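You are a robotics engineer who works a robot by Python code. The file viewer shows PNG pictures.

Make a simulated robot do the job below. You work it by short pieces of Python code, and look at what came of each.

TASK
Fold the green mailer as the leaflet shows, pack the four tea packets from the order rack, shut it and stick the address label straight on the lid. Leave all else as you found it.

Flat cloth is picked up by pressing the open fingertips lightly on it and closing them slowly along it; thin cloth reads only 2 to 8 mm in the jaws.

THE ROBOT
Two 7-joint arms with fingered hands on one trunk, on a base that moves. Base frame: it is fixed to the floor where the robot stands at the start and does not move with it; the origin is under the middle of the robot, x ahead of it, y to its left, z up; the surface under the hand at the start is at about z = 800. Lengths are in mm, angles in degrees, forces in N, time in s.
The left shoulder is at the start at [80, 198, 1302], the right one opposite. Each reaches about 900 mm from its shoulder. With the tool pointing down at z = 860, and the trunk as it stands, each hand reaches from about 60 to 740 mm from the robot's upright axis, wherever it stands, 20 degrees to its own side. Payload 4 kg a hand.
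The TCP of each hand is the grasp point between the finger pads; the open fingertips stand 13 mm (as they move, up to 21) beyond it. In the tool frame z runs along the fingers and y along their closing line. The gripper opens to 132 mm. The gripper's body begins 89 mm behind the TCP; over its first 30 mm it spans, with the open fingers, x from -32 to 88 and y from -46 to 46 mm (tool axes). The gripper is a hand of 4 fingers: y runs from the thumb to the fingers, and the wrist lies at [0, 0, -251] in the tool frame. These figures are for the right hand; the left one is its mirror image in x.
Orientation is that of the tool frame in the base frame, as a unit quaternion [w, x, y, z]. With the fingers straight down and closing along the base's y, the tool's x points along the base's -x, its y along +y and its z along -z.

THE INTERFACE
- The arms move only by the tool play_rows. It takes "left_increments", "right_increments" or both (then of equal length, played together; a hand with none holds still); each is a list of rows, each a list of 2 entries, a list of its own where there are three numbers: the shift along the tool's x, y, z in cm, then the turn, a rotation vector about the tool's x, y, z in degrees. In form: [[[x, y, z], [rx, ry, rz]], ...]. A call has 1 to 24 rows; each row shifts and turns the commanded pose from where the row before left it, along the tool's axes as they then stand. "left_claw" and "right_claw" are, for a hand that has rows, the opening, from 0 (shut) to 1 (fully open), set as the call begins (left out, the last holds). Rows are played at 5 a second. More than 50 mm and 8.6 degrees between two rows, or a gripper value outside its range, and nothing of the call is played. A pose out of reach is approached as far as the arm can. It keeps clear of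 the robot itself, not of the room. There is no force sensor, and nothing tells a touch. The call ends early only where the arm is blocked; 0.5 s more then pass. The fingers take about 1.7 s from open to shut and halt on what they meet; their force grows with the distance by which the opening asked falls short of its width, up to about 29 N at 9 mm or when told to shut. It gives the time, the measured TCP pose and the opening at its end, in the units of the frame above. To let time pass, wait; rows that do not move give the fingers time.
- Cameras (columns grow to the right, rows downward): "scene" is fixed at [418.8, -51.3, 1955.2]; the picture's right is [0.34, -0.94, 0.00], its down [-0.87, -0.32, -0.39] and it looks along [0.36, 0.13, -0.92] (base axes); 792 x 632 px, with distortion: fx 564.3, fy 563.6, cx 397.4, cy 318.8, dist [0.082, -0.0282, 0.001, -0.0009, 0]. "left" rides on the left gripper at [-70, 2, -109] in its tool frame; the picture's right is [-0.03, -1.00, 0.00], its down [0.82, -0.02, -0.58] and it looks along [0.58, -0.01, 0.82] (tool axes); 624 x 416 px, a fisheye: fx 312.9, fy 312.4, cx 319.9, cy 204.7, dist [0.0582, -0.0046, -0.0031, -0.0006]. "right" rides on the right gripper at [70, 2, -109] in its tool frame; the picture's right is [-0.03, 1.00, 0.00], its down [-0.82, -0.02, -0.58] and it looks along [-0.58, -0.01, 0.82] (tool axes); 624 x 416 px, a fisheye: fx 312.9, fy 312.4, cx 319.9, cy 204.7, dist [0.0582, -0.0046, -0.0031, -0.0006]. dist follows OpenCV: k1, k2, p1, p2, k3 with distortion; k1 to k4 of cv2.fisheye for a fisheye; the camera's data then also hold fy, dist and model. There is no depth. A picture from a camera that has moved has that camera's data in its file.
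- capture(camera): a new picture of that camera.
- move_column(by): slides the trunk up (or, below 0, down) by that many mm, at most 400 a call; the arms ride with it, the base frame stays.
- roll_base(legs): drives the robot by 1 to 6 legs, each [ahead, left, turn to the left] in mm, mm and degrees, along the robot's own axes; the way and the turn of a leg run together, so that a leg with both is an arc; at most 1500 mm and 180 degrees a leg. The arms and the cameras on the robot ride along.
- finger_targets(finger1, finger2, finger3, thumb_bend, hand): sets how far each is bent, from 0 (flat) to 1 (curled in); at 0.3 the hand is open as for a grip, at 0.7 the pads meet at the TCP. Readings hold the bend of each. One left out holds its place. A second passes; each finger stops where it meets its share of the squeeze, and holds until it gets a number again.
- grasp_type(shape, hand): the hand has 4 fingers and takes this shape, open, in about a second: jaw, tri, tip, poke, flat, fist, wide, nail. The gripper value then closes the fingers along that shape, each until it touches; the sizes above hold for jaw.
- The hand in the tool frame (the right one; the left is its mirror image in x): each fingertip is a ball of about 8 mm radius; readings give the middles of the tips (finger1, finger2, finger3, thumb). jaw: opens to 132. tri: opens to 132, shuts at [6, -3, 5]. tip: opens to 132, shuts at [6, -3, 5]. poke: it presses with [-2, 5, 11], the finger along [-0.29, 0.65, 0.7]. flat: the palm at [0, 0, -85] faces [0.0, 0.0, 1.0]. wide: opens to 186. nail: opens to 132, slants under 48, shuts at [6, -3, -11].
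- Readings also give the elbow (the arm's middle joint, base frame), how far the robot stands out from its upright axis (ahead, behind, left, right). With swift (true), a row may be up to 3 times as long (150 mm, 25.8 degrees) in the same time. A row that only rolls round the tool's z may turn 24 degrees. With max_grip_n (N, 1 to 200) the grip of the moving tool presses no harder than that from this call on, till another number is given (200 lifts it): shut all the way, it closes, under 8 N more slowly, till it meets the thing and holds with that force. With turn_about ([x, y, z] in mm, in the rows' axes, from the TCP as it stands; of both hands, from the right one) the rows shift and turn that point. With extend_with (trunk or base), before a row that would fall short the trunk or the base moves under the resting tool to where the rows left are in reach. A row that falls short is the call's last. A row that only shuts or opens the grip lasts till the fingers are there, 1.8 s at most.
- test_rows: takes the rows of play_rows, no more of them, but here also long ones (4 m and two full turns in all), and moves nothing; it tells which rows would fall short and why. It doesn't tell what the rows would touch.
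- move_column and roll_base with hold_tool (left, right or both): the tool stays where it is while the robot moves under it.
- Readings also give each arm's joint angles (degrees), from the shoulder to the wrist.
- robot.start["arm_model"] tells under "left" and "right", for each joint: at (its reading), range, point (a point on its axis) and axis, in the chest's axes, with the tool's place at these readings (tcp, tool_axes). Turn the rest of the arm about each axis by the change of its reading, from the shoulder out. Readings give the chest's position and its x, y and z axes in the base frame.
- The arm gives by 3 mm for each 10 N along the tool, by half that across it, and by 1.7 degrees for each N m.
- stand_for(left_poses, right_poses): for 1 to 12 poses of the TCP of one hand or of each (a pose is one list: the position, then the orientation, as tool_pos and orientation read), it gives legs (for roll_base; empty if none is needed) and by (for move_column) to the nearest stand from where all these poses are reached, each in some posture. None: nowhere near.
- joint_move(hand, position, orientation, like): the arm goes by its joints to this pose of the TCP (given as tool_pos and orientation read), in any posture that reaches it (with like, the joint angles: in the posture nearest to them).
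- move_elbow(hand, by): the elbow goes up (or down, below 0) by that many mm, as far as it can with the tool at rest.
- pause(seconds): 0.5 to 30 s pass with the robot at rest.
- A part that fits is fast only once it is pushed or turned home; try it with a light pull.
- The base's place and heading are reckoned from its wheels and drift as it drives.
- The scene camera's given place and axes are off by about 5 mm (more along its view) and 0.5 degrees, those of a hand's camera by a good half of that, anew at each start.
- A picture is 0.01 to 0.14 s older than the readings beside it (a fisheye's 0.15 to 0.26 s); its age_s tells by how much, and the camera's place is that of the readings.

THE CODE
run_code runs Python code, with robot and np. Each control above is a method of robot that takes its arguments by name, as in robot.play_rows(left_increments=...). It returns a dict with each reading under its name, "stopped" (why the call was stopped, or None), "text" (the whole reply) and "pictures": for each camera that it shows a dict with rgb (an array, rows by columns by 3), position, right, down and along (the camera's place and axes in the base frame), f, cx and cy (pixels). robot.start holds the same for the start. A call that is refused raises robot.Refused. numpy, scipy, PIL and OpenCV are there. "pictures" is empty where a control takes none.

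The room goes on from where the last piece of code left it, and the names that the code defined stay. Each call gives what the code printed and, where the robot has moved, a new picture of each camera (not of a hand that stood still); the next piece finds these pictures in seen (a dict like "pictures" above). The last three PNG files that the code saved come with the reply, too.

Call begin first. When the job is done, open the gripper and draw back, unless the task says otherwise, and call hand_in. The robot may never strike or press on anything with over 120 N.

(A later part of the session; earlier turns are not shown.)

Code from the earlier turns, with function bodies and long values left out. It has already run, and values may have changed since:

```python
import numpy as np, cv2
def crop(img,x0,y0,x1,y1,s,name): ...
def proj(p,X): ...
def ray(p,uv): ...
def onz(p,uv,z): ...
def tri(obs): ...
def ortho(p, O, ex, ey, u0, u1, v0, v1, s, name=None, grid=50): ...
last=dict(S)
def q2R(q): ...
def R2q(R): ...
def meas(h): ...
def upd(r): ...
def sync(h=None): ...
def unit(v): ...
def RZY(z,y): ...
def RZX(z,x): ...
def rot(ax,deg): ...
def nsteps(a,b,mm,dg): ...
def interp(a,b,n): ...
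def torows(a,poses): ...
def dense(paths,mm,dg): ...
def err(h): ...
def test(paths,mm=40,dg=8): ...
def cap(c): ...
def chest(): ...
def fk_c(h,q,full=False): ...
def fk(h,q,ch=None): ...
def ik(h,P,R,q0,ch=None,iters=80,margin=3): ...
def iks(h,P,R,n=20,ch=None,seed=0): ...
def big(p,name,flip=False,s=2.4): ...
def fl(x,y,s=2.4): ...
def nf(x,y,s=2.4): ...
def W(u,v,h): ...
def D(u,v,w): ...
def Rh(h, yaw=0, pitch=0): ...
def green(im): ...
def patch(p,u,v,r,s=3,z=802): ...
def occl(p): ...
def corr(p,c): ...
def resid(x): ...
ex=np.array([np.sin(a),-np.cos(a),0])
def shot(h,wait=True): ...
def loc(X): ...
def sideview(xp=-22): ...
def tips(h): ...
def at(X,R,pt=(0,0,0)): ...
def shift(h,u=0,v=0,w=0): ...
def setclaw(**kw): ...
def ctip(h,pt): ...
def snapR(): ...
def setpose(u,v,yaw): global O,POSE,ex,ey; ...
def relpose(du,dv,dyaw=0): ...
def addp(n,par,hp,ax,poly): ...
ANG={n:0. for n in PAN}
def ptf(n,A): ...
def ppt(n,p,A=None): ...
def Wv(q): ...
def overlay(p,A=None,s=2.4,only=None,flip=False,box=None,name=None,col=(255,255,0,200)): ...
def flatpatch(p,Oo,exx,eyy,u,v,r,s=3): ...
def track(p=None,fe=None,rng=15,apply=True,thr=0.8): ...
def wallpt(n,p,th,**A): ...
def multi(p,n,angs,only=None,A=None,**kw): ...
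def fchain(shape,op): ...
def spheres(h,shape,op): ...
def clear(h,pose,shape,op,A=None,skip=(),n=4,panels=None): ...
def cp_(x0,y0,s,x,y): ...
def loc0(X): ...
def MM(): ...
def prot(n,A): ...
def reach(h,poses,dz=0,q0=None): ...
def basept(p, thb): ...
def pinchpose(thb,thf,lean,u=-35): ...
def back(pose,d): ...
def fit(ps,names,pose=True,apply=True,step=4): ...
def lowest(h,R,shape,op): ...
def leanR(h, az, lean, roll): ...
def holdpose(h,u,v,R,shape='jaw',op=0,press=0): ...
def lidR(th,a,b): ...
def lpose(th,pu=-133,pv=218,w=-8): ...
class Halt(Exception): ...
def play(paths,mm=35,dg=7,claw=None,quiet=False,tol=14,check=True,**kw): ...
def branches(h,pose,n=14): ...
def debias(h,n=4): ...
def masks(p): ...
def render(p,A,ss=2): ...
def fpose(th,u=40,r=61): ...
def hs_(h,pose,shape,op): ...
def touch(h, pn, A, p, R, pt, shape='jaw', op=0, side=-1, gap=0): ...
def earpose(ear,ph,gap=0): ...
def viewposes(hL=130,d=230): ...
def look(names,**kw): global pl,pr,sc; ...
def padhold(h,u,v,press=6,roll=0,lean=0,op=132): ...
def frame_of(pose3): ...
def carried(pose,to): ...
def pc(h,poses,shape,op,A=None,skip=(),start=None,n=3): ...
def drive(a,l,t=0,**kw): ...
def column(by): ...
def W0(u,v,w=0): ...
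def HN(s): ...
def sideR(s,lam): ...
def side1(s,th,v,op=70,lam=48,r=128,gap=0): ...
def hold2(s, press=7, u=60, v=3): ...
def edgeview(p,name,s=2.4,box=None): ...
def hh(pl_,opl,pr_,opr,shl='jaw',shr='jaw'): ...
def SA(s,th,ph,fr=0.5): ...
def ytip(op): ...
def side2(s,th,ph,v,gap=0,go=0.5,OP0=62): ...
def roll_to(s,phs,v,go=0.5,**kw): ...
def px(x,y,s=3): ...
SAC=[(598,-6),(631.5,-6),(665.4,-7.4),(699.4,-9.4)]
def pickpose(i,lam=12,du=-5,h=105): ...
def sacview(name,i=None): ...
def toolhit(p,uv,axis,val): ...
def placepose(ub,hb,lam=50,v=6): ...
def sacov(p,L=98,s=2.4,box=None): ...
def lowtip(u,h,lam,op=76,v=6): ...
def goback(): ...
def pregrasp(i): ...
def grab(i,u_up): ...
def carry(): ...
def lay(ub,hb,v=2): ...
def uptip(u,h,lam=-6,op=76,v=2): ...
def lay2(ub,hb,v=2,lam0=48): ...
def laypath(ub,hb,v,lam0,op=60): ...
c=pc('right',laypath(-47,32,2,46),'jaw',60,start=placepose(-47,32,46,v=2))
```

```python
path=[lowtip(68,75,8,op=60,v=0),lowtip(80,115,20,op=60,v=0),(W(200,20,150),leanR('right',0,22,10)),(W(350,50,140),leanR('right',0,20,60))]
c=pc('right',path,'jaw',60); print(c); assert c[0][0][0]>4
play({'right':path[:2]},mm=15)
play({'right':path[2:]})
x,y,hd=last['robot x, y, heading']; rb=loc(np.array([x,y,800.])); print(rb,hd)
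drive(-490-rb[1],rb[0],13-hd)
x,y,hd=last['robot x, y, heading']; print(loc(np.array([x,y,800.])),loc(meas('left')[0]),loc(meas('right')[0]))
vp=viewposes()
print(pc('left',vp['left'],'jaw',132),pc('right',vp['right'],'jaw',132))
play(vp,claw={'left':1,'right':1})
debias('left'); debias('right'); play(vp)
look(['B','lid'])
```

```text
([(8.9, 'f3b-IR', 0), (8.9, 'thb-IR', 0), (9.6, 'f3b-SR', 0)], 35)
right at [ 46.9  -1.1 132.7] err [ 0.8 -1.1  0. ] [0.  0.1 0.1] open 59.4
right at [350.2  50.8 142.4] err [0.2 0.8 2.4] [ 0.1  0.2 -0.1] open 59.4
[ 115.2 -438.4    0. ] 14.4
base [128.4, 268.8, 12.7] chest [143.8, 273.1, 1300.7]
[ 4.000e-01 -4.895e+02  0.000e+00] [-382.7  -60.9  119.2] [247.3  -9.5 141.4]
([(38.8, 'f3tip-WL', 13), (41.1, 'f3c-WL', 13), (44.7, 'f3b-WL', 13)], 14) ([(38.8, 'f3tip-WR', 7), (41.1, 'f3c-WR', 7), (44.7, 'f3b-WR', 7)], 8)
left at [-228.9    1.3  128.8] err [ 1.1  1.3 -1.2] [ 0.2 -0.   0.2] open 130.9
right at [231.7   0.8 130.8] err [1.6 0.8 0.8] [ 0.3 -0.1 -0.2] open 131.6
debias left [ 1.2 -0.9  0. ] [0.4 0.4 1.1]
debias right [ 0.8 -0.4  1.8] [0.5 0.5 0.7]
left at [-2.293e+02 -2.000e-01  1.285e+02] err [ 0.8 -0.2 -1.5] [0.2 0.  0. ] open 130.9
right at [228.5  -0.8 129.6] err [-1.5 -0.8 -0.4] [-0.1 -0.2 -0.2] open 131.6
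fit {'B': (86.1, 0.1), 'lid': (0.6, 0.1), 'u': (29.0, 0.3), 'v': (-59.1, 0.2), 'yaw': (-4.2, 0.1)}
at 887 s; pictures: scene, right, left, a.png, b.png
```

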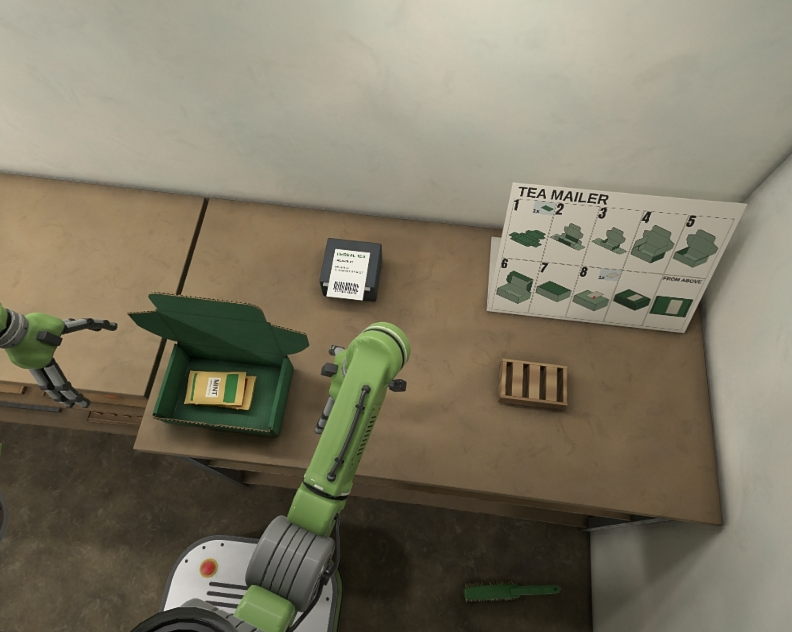

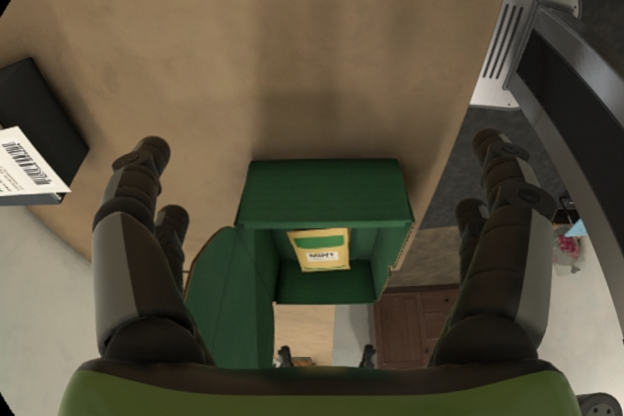

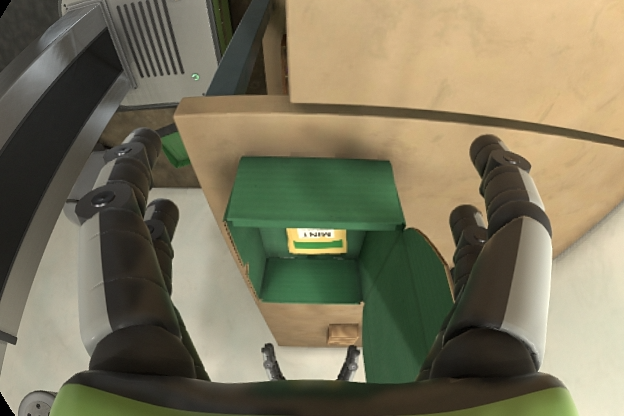

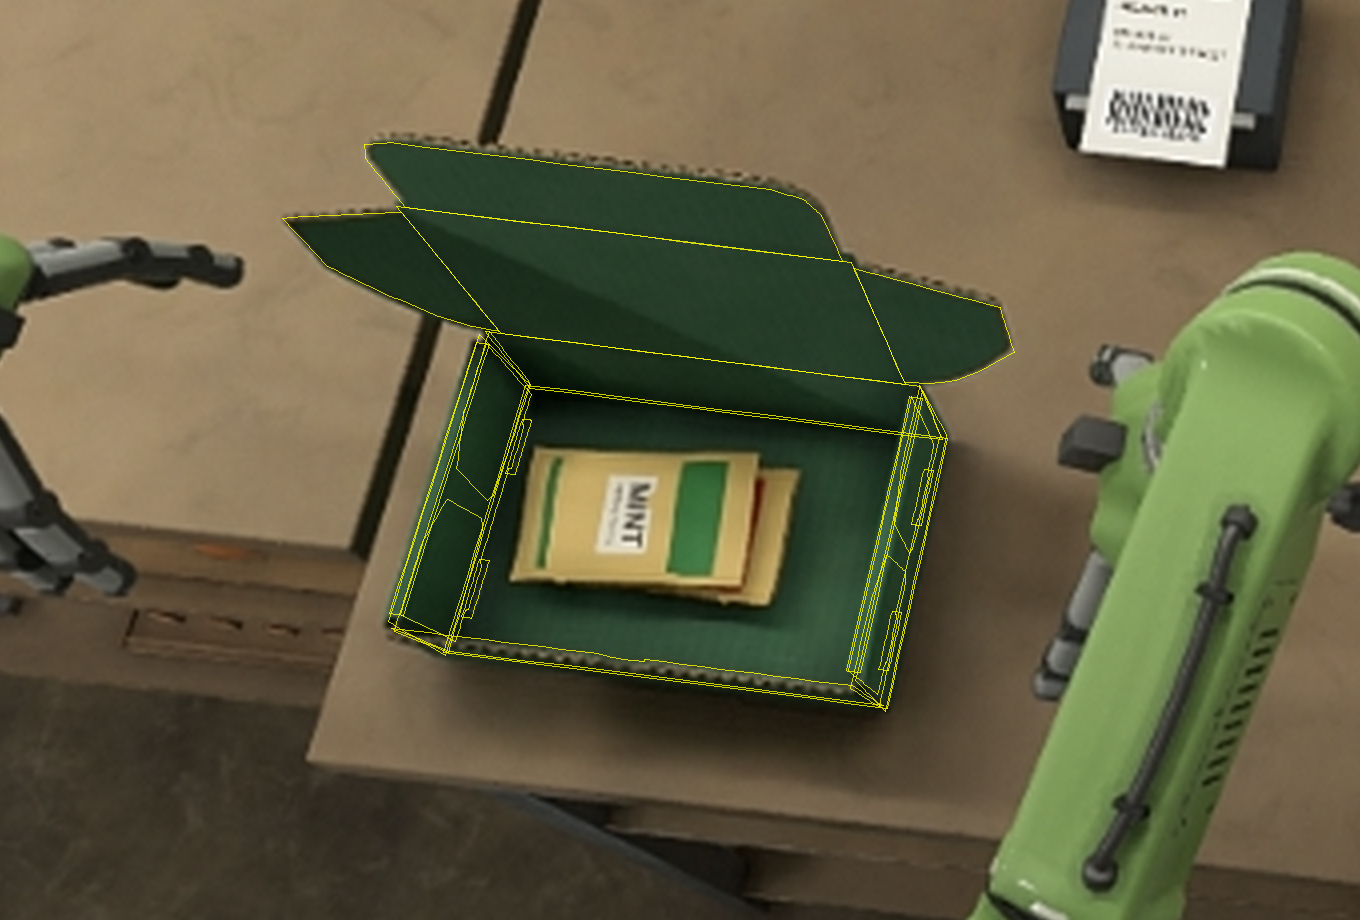

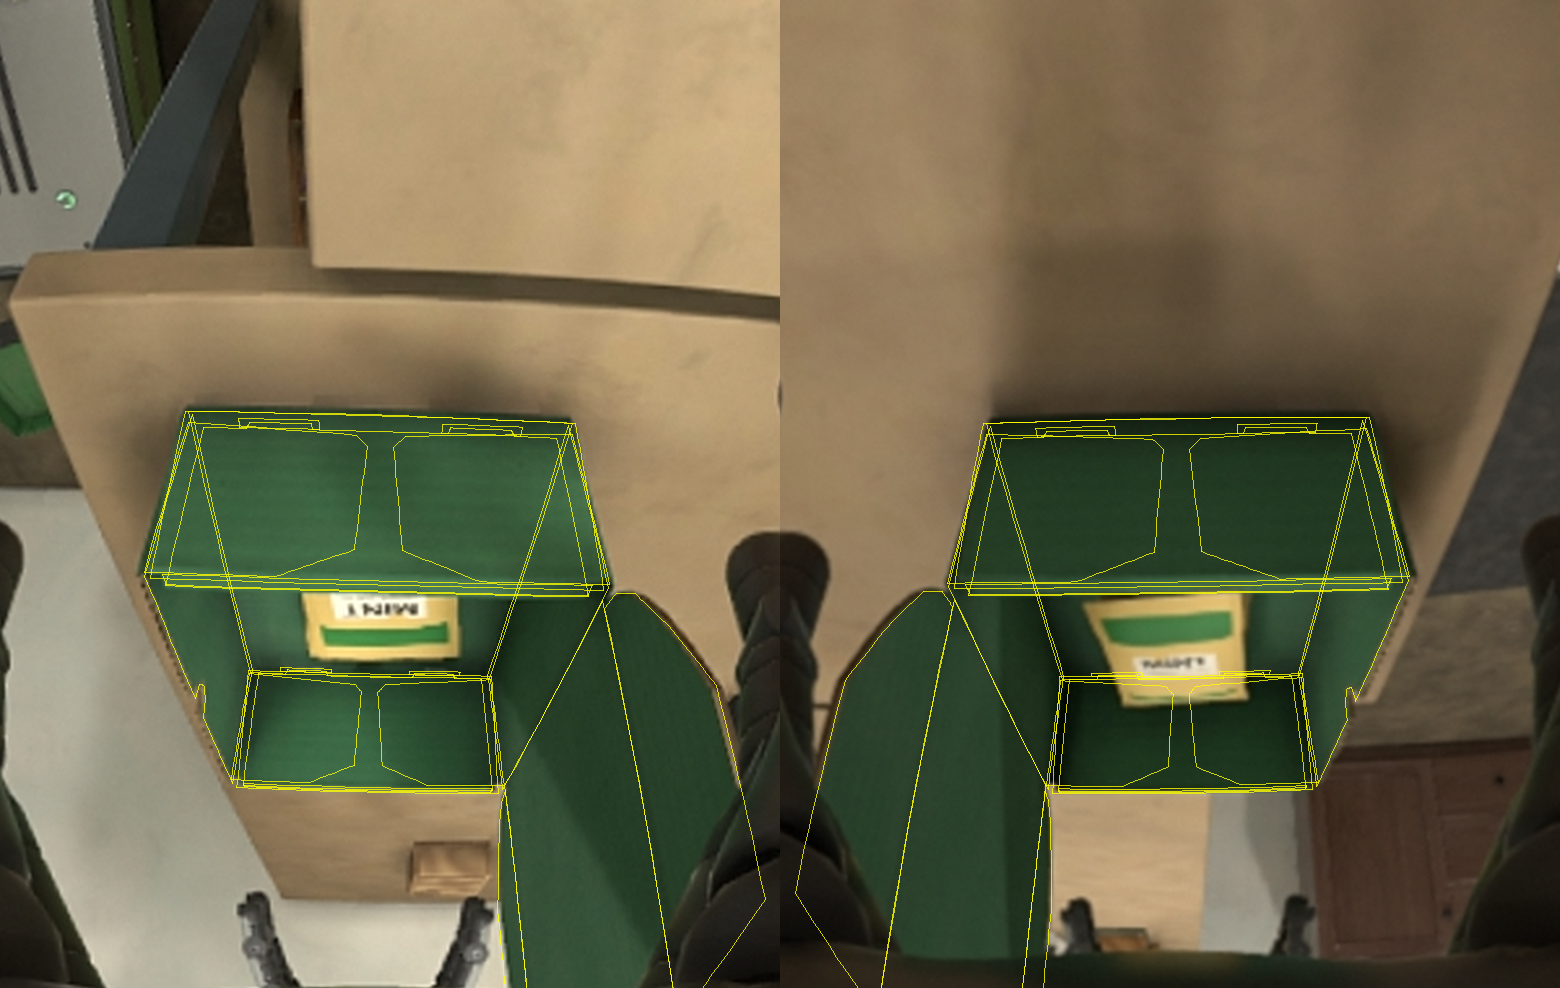

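```python
def lidhold(h,u,up=0):
    tilt=ANG['B']+ANG['lid']-90
    return at(Wv(ppt('lid',(u,143+124+up,1))),rot(ex,tilt)@Rh(h,-90 if h=='left' else 90),(0,0,5))
def wingpose(s,ph,gap=0,lean=52,sv=76):
    h=HN(s); k='WR' if s>0 else 'WL'; r=np.interp(ph,[0,70],[54,45]); az=np.interp(ph,[20,90],[0,-12])
    R=leanR(h,az if s>0 else 180-az,lean,0)
    return touch(h,k,{k:ph},(s*(102+r),143+sv),R,(0,0,5),gap=gap)
lh=lidhold('left',15)
print(clear('left',lh,'jaw',40),clear('left',lh,'jaw',0,skip=('tip',)))
for ph in (0,30,60,90,110,130,138):
    p,who,need=wingpose(1,ph)
    print(ph,who,loc(p[0]),clear('right',p,'jaw',0,A={'WR':ph},skip=('WR',),n=2),hh(lh,0,p,0),clear('left',lh,'jaw',0,A={'WR':ph},panels=['WR'],n=1))
for dz in (40,80,120):
    print(dz,reach('left',[lidhold('left',-220,5),lidhold('left',-100,5),lh],dz=dz),reach('right',[wingpose(1,0,12)[0],wingpose(1,130)[0]],dz=dz))
print(last['trunk travel left (down, up)'],last['chest position'])
```

```text
[(14.9, 'palm-tuck'), (18.5, 'f1tip-lid'), (18.5, 'f2tip-lid'), (18.5, 'f3tip-lid')] [(2.3, 'f1c-lid'), (2.3, 'f2c-lid'), (2.3, 'f3c-lid'), (2.3, 'thc-lid')]
0 f1b [159.9 111.2 149.5] [(41.1, 'f1b-lid'), (42.6, 'f1c-lid')] (103.8, 'f3tip', 'f1b') [(61.2, 'f2tip-WR')]
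30 f1b [164.3  81.5 151.2] [(47.0, 'f2b-lid'), (47.3, 'f1b-lid')] (108.2, 'f3tip', 'f2b') [(60.7, 'f2tip-WR')]
60 f1b [151.5  53.2 152.9] [(34.0, 'f2b-lid'), (35.2, 'f2c-lid')] (95.6, 'f2tip', 'f2b') [(62.8, 'f3b-WR')]
90 f1b [121.7  35.1 153.9] [(22.4, 'f2tip-lid'), (23.4, 'f2c-lid')] (69.4, 'f2b', 'f2b') [(108.8, 'palm-WR')]
110 f2b [107.7  31.5 154.1] [(22.1, 'f3tip-lid'), (22.8, 'f2tip-lid')] (57.2, 'f2b', 'f2b') [(106.1, 'palm-WR')]
130 f2tip [ 93.6  31.6 154.1] [(21.3, 'f3c-lid'), (21.3, 'f3tip-lid')] (45.0, 'f2b', 'f2b') [(34.6, 'f2b-WR')]
138 f2tip [ 88.   32.7 154. ] [(20.0, 'f3b-lid'), (20.2, 'f3c-lid')] (40.0, 'f2b', 'f2b') [(28.2, 'f2b-WR')]
40 [(0.1, [4, 14, 74, 23, 63, -152, -120]), (0.0, [-10, 16, 74, 19, 61, -148, -110]), (0.0, [-22, 27, 64, 17, 57, -142, -103])] [(0.1, [16, 28, 52, 5, 93, -123, -61]), (0.3, [12, -25, 92, 27, 88, -112, -62])]
80 [(0.0, [4, 12, 68, 29, 58, -146, -125]), (0.0, [-10, 14, 68, 25, 57, -143, -114]), (0.0, [-22, 24, 58, 21, 53, -136, -107])] [(0.0, [16, 31, 44, 5, 89, -117, -69]), (0.1, [12, -23, 88, 22, 86, -106, -70])]
120 [(0.0, [4, 12, 60, 33, 54, -139, -130]), (0.0, [-10, 13, 61, 30, 53, -137, -118]), (0.0, [-22, 24, 52, 25, 49, -130, -111])] [(0.0, [16, 36, 32, 5, 86, -112, -76]), (0.2, [12, -20, 83, 18, 84, -101, -77])]
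[-683.0, 157.0] [143.6, 271.4, 1274.7]
at 887 s; pictures: none, as the robot has not moved
```

```python
play({'left':[shift('left',-20,0,0)],'right':[shift('right',20,0,0)]},claw={'left':44/132,'right':0},quiet=True)
r=upd(robot.move_column(by=70)); print(r['text'].split('time:')[0],last['chest position'],last['trunk travel left (down, up)']); sync()
debias('left'); debias('right')
pathL=[(W(-260,70,205),leanR('left',180,5,-90)),lidhold('left',-230,4),lidhold('left',15,4),lh]
print(pc('left',pathL,'jaw',44))
p0=wingpose(1,0,12)[0]
pathR=[(W(250,60,170),leanR('right',0,35,40)),(p0[0]+D(55,0,10),p0[1]),p0]
print(pc('right',pathR,'jaw',0))
print(test({'left':pathL})); print(test({'right':pathR+[wingpose(1,ph)[0] for ph in (0,40,90,130)]}))
print(last['chest position'])
```

```text
[144.2, 270.3, 1341.5] [-753.0, 87.0]
debias left [-1.7  0.9  0.8] [0.5 0.8 0.7]
debias right [0.1 0.  0.3] [0.6 0.7 0.2]
([(14.9, 'palm-tuck', 31), (20.0, 'cam-tuck', 31), (20.6, 'f1tip-WL', 20)], 32)
([(12.2, 'f1b-WR', 29), (14.3, 'f1c-WR', 28), (15.0, 'f1tip-WR', 28)], 30)
every row is in reach
left fingertips at the last pose, as now bent (base frame): [[658.0, 394.0, 999.0], [666.0, 358.0, 999.0], [725.0, 372.0, 996.0], [716.0, 408.0, 996.0]]
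every row is in reach
right fingertips at the last pose, as now bent (base frame): [[636.0, 299.0, 951.0], [671.0, 306.0, 957.0], [673.0, 300.0, 950.0], [638.0, 293.0, 943.0]]
[144.1, 270.1, 1341.6]
at 894 s; pictures: scene, right, left
```

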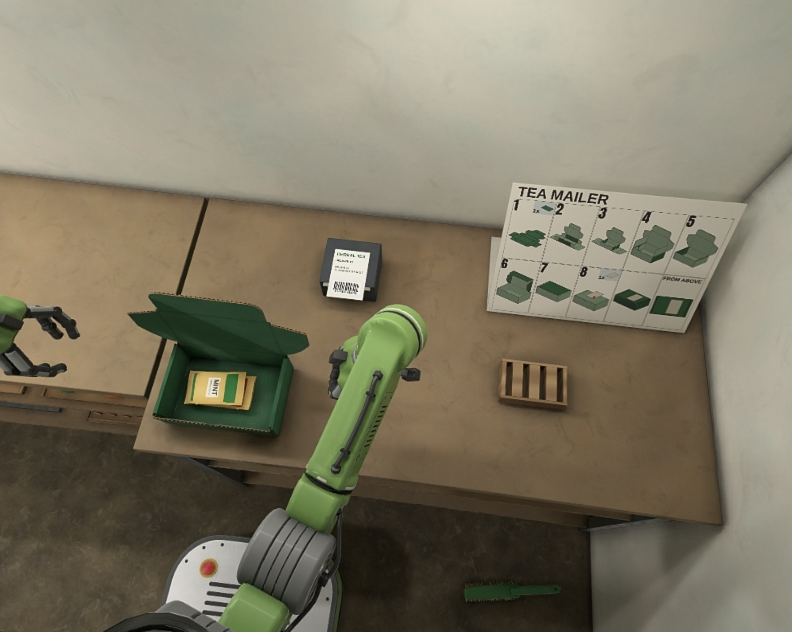

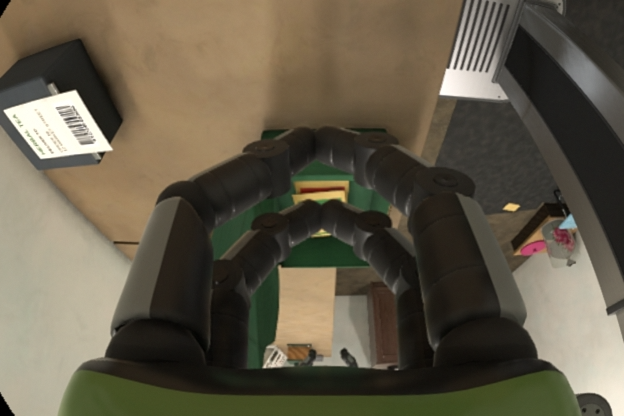

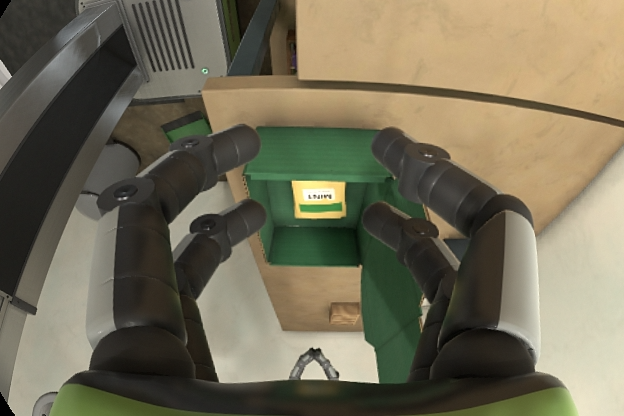

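```python
play({'left':pathL[:2]})
pl=shot('left'); overlay(pl,s=2.4,name='c1.png'); print(last['left_joint angles'],last['chest position'])
```

```text
left at [-229.8   83.   203.6] err [ 0.2 -1.1 -1.5] [0.1 0.  0.3] open 44.7
[4.2, 8.2, 74.7, 27.3, 59.9, -148.1, -124.1] [145.0, 269.9, 1341.9]
at 896 s; pictures: scene, left, c1.png
```

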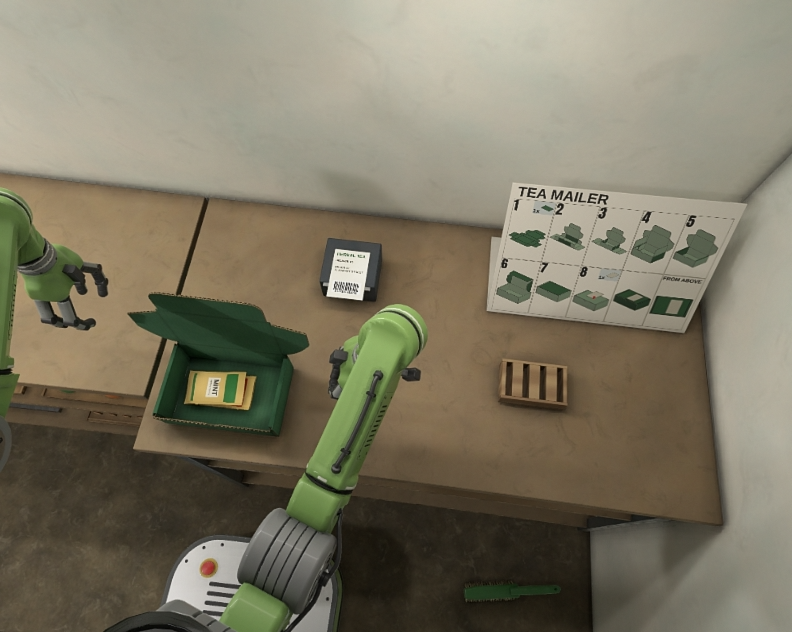

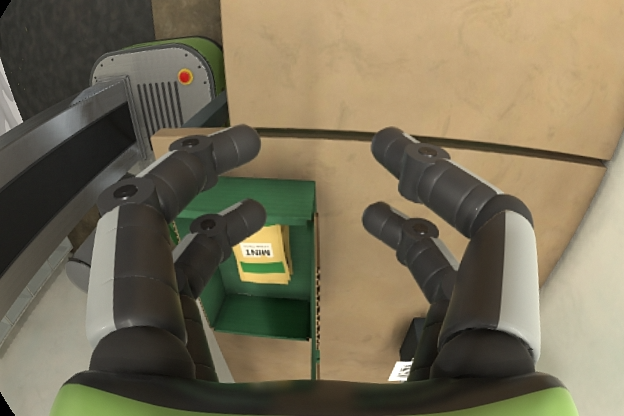

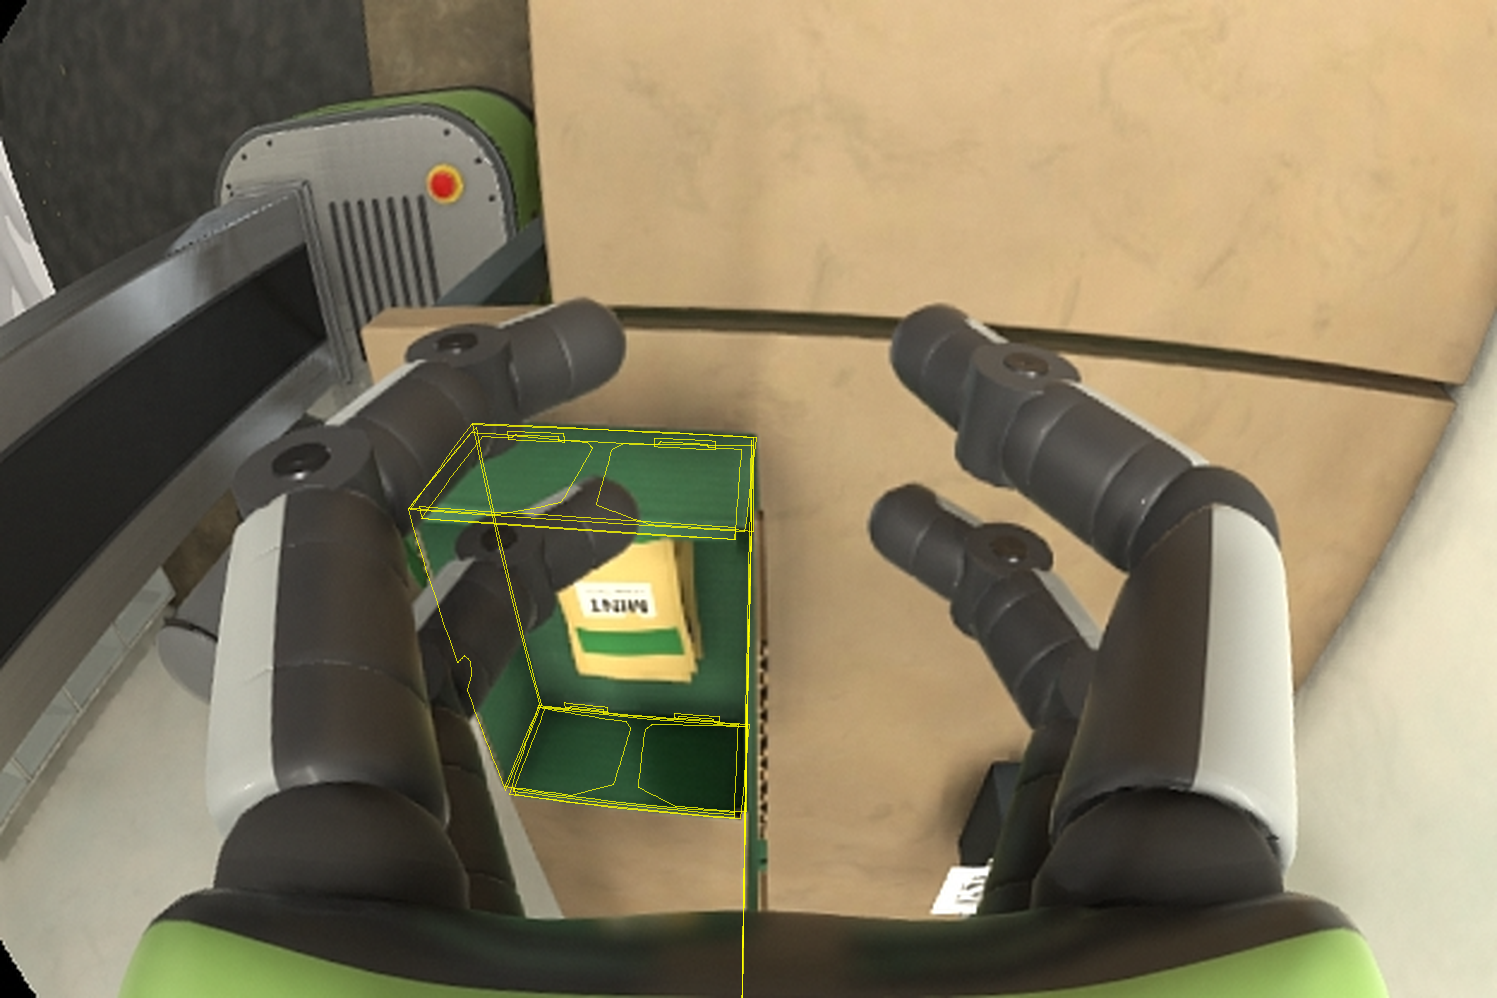

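```python
ANG.update(B=85.7,lid=0)
lh=lidhold('left',15)
play({'left':[lidhold('left',15,4)]},mm=20)
play({'left':[lh]},mm=5)
play({'left':[lh]},claw={'left':0},max_grip_n=200,check=False,quiet=True); upd(robot.pause(seconds=0.8))
print(last['left_opening'],last['left_fingertips'],err('left'))
p0=wingpose(1,0,12)[0]
pathR=[(W(250,60,170),leanR('right',0,35,40)),(p0[0]+D(55,0,10),p0[1]),p0]
play({'right':pathR},mm=25)
print(err('left'),last['chest position'],last['right_joint angles'])
pr=shot('right'); overlay(pr,s=2,name='c1.png')
```

```text
left at [ 14.6  86.3 207.1] err [-0.4 -0.6  2.2] [ 0.2 -0.1  0.2] open 44.7
left at [ 14.4  87.1 202.2] err [-0.6  0.5  1.3] [ 0.3 -0.   0.2] open 44.7
0.0 [[-18.7, 5.5, 4.0], [18.2, 6.4, 5.3], [17.9, -6.3, 5.2], [-18.4, -5.6, 4.9]] (array([0.3, 0.6, 1.5]), array([ 0.2, -0.2,  0.3]))
right at [159.7 122.7 149.1] err [-0.2 -2.8  1.2] [0.  0.2 0.7] open 0.0
(array([0. , 0.2, 1.7]), array([ 0.2, -0.1,  0.3])) [146.1, 270.9, 1322.8] [16.7, 25.3, 55.7, 2.8, 92.6, -123.0, -63.2]
at 909 s; pictures: scene, right, left, c1.png
```

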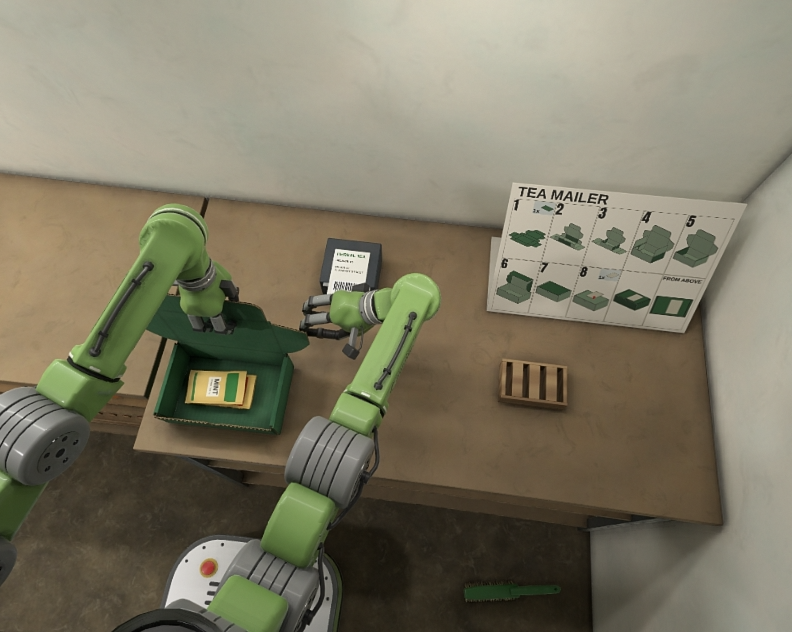

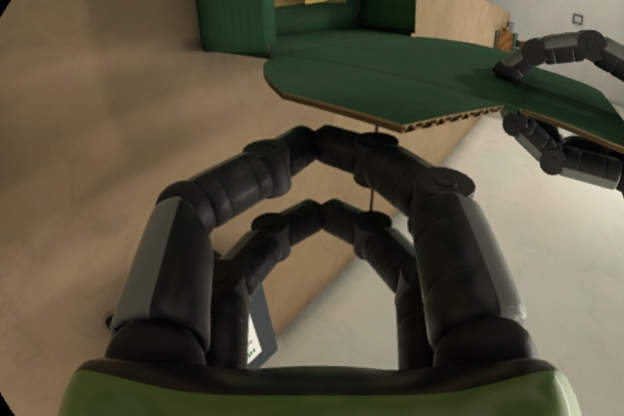

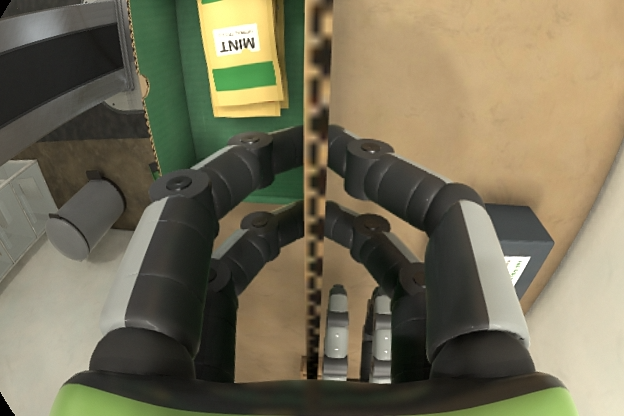

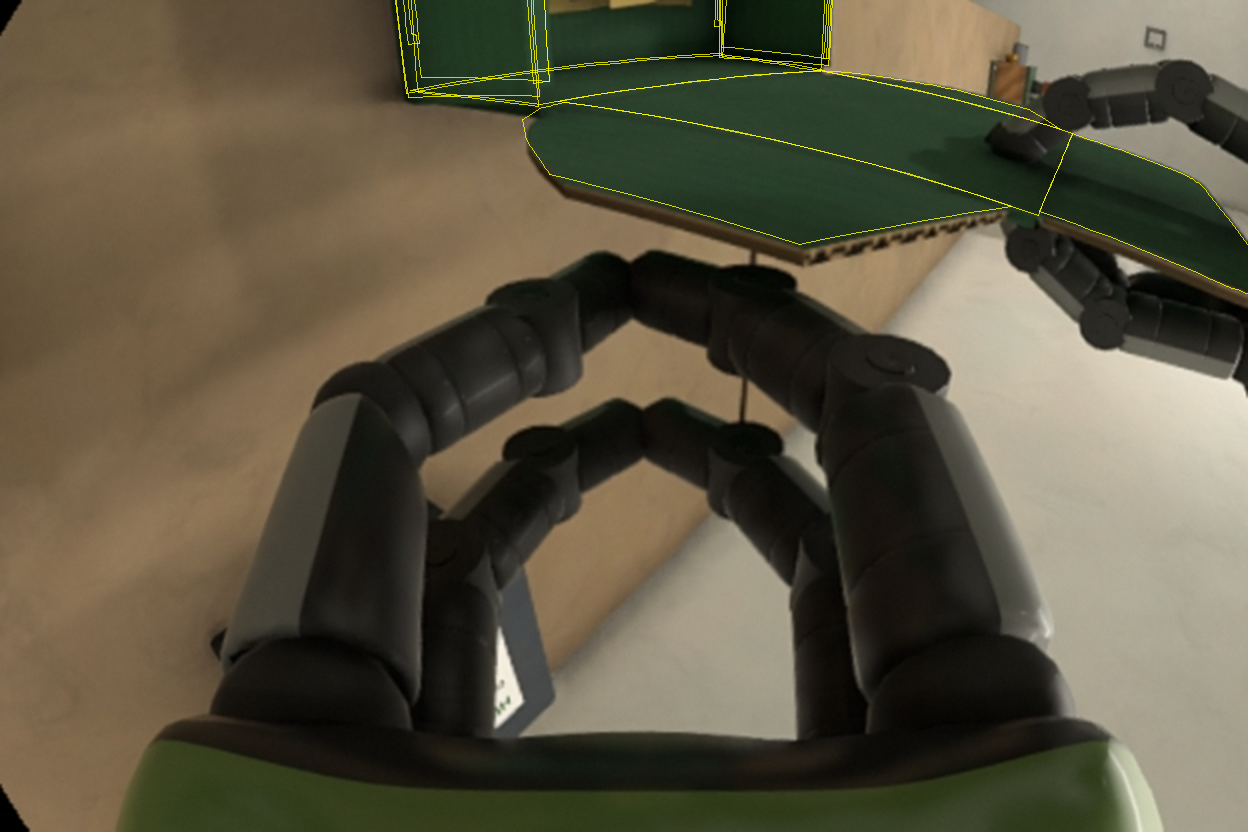

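```python
play({'right':[wingpose(1,ph)[0] for ph in range(0,71,10)]},mm=8)
ANG['WR']=70
pr=shot('right'); overlay(pr,s=2,name='c1.png')
overlay(shot('scene'),s=4,box=(80,250,420,480),name='c2.png'); print(err('left'),last['left_fingertips'])
```

```text
right at [142.5  45.1 154.5] err [-0.9 -2.8  0.8] [-0.   0.5  0.3] open 0.0
(array([0.9, 0.5, 1.1]), array([ 0.1, -0.1, -0. ])) [[-18.3, 4.9, 3.8], [18.2, 6.4, 5.3], [17.9, -6.3, 5.2], [-18.3, -6.9, 3.7]]
at 913 s; pictures: scene, right, c1.png, c2.png
```

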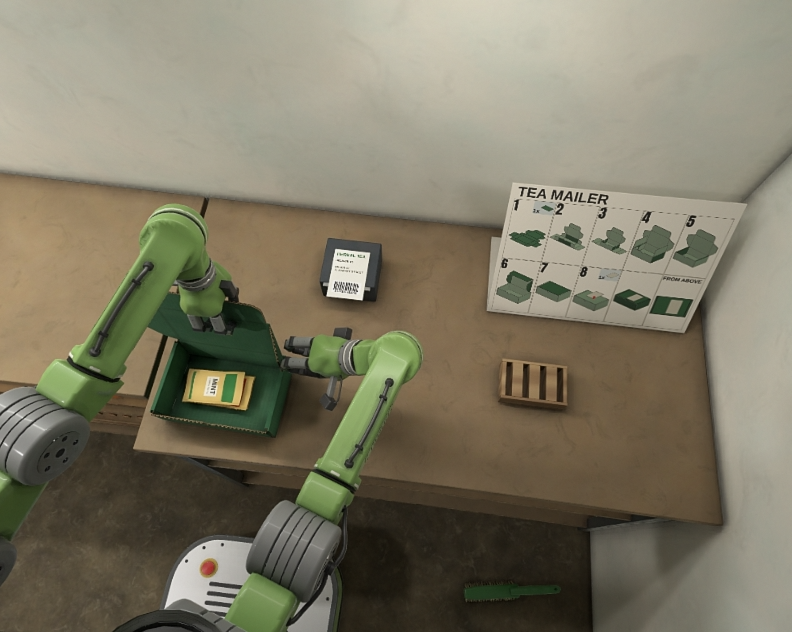

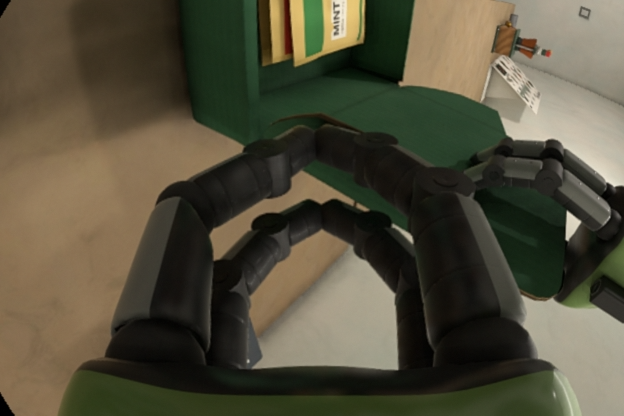

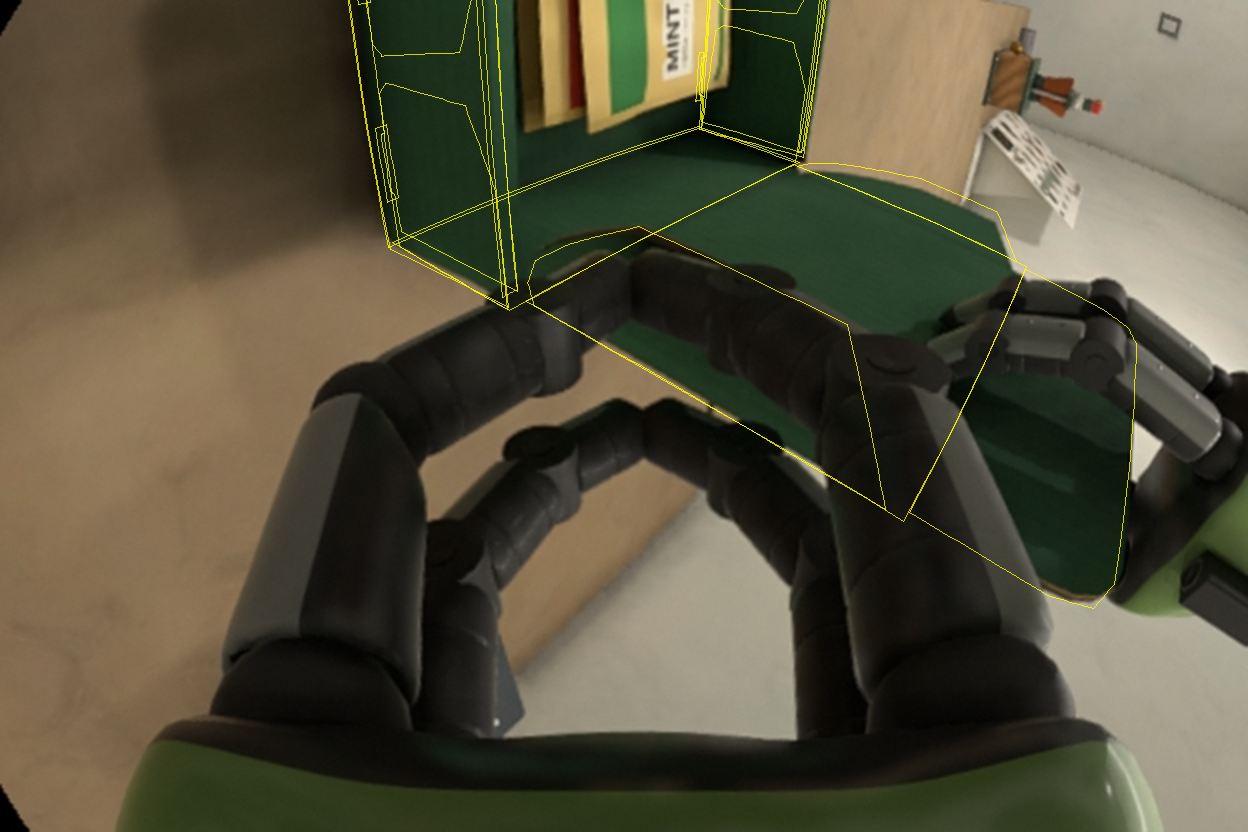

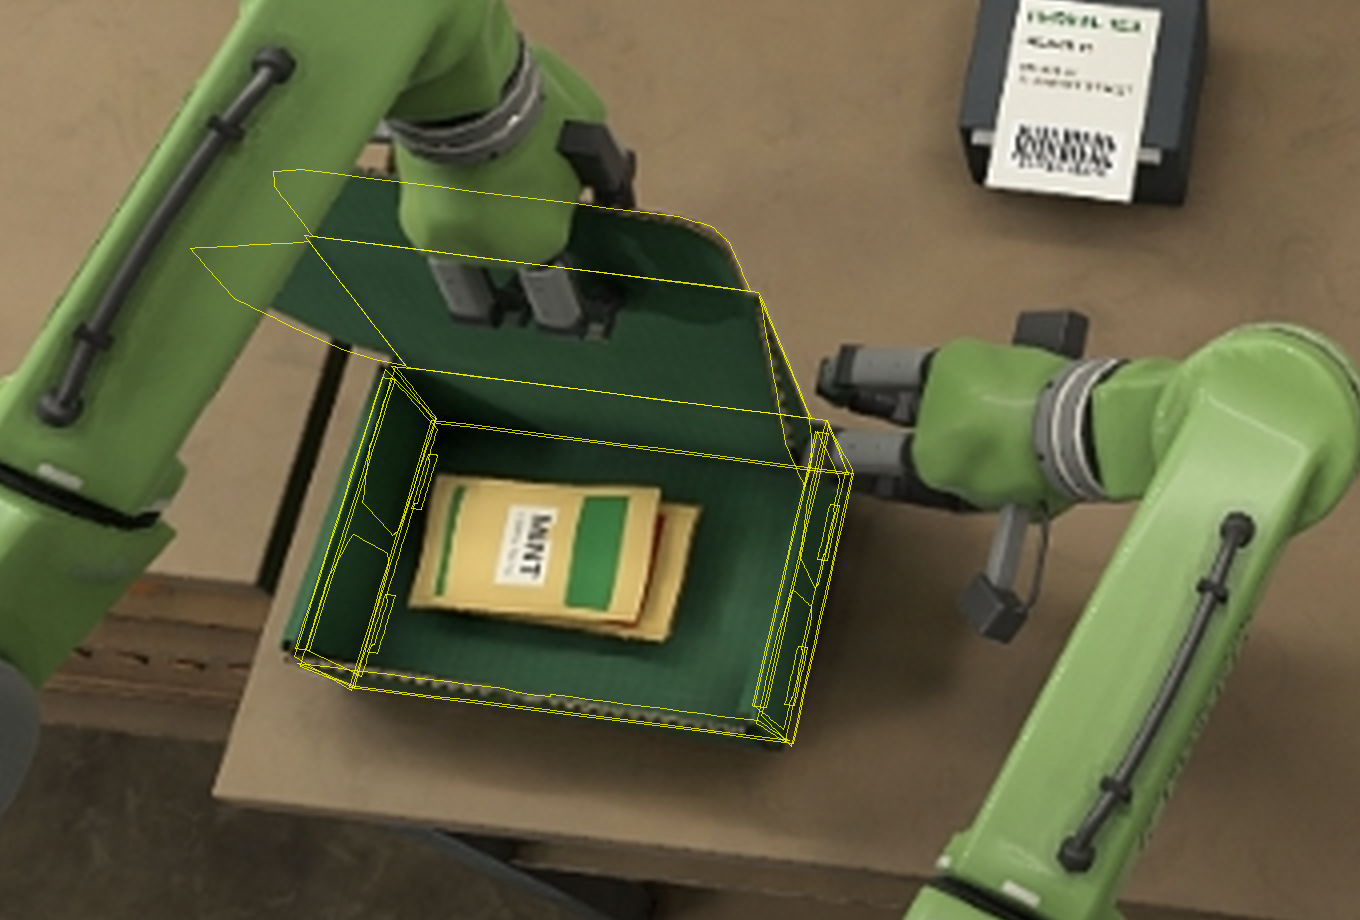

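```python
play({'right':[wingpose(1,ph)[0] for ph in (80,90,100,108,115,122)]},mm=8)
sc=shot('scene'); multi(sc,'WR',[110,120,130],s=8,box=(220,300,320,400),name='c1.png')
play({'right':[wingpose(1,ph)[0] for ph in (110,100,90,80,70,60)]},mm=8)
play({'right':[shift('right',40,-20,0)]},mm=20)
sc=shot('scene'); multi(sc,'WR',[70,80,90],s=8,box=(220,300,320,400),name='c2.png')
pr=shot('right'); multi(pr,'WR',[70,80,90],s=2.4,name='c3.png')
```

```text
right at [ 99.1  31.3 154.2] err [ 0.1 -1.8 -0.6] [-0.3 -0.   0. ] open 0.0
right at [150.1  54.1 153.8] err [-1.6 -1.1  0.6] [-0.1  0.2  0.3] open 0.0
right at [190.9  34.4 152.7] err [-0.7 -0.8 -0.5] [0.  0.3 0.4] open 0.0
at 920 s; pictures: scene, right, c1.png, c2.png, c3.png
```

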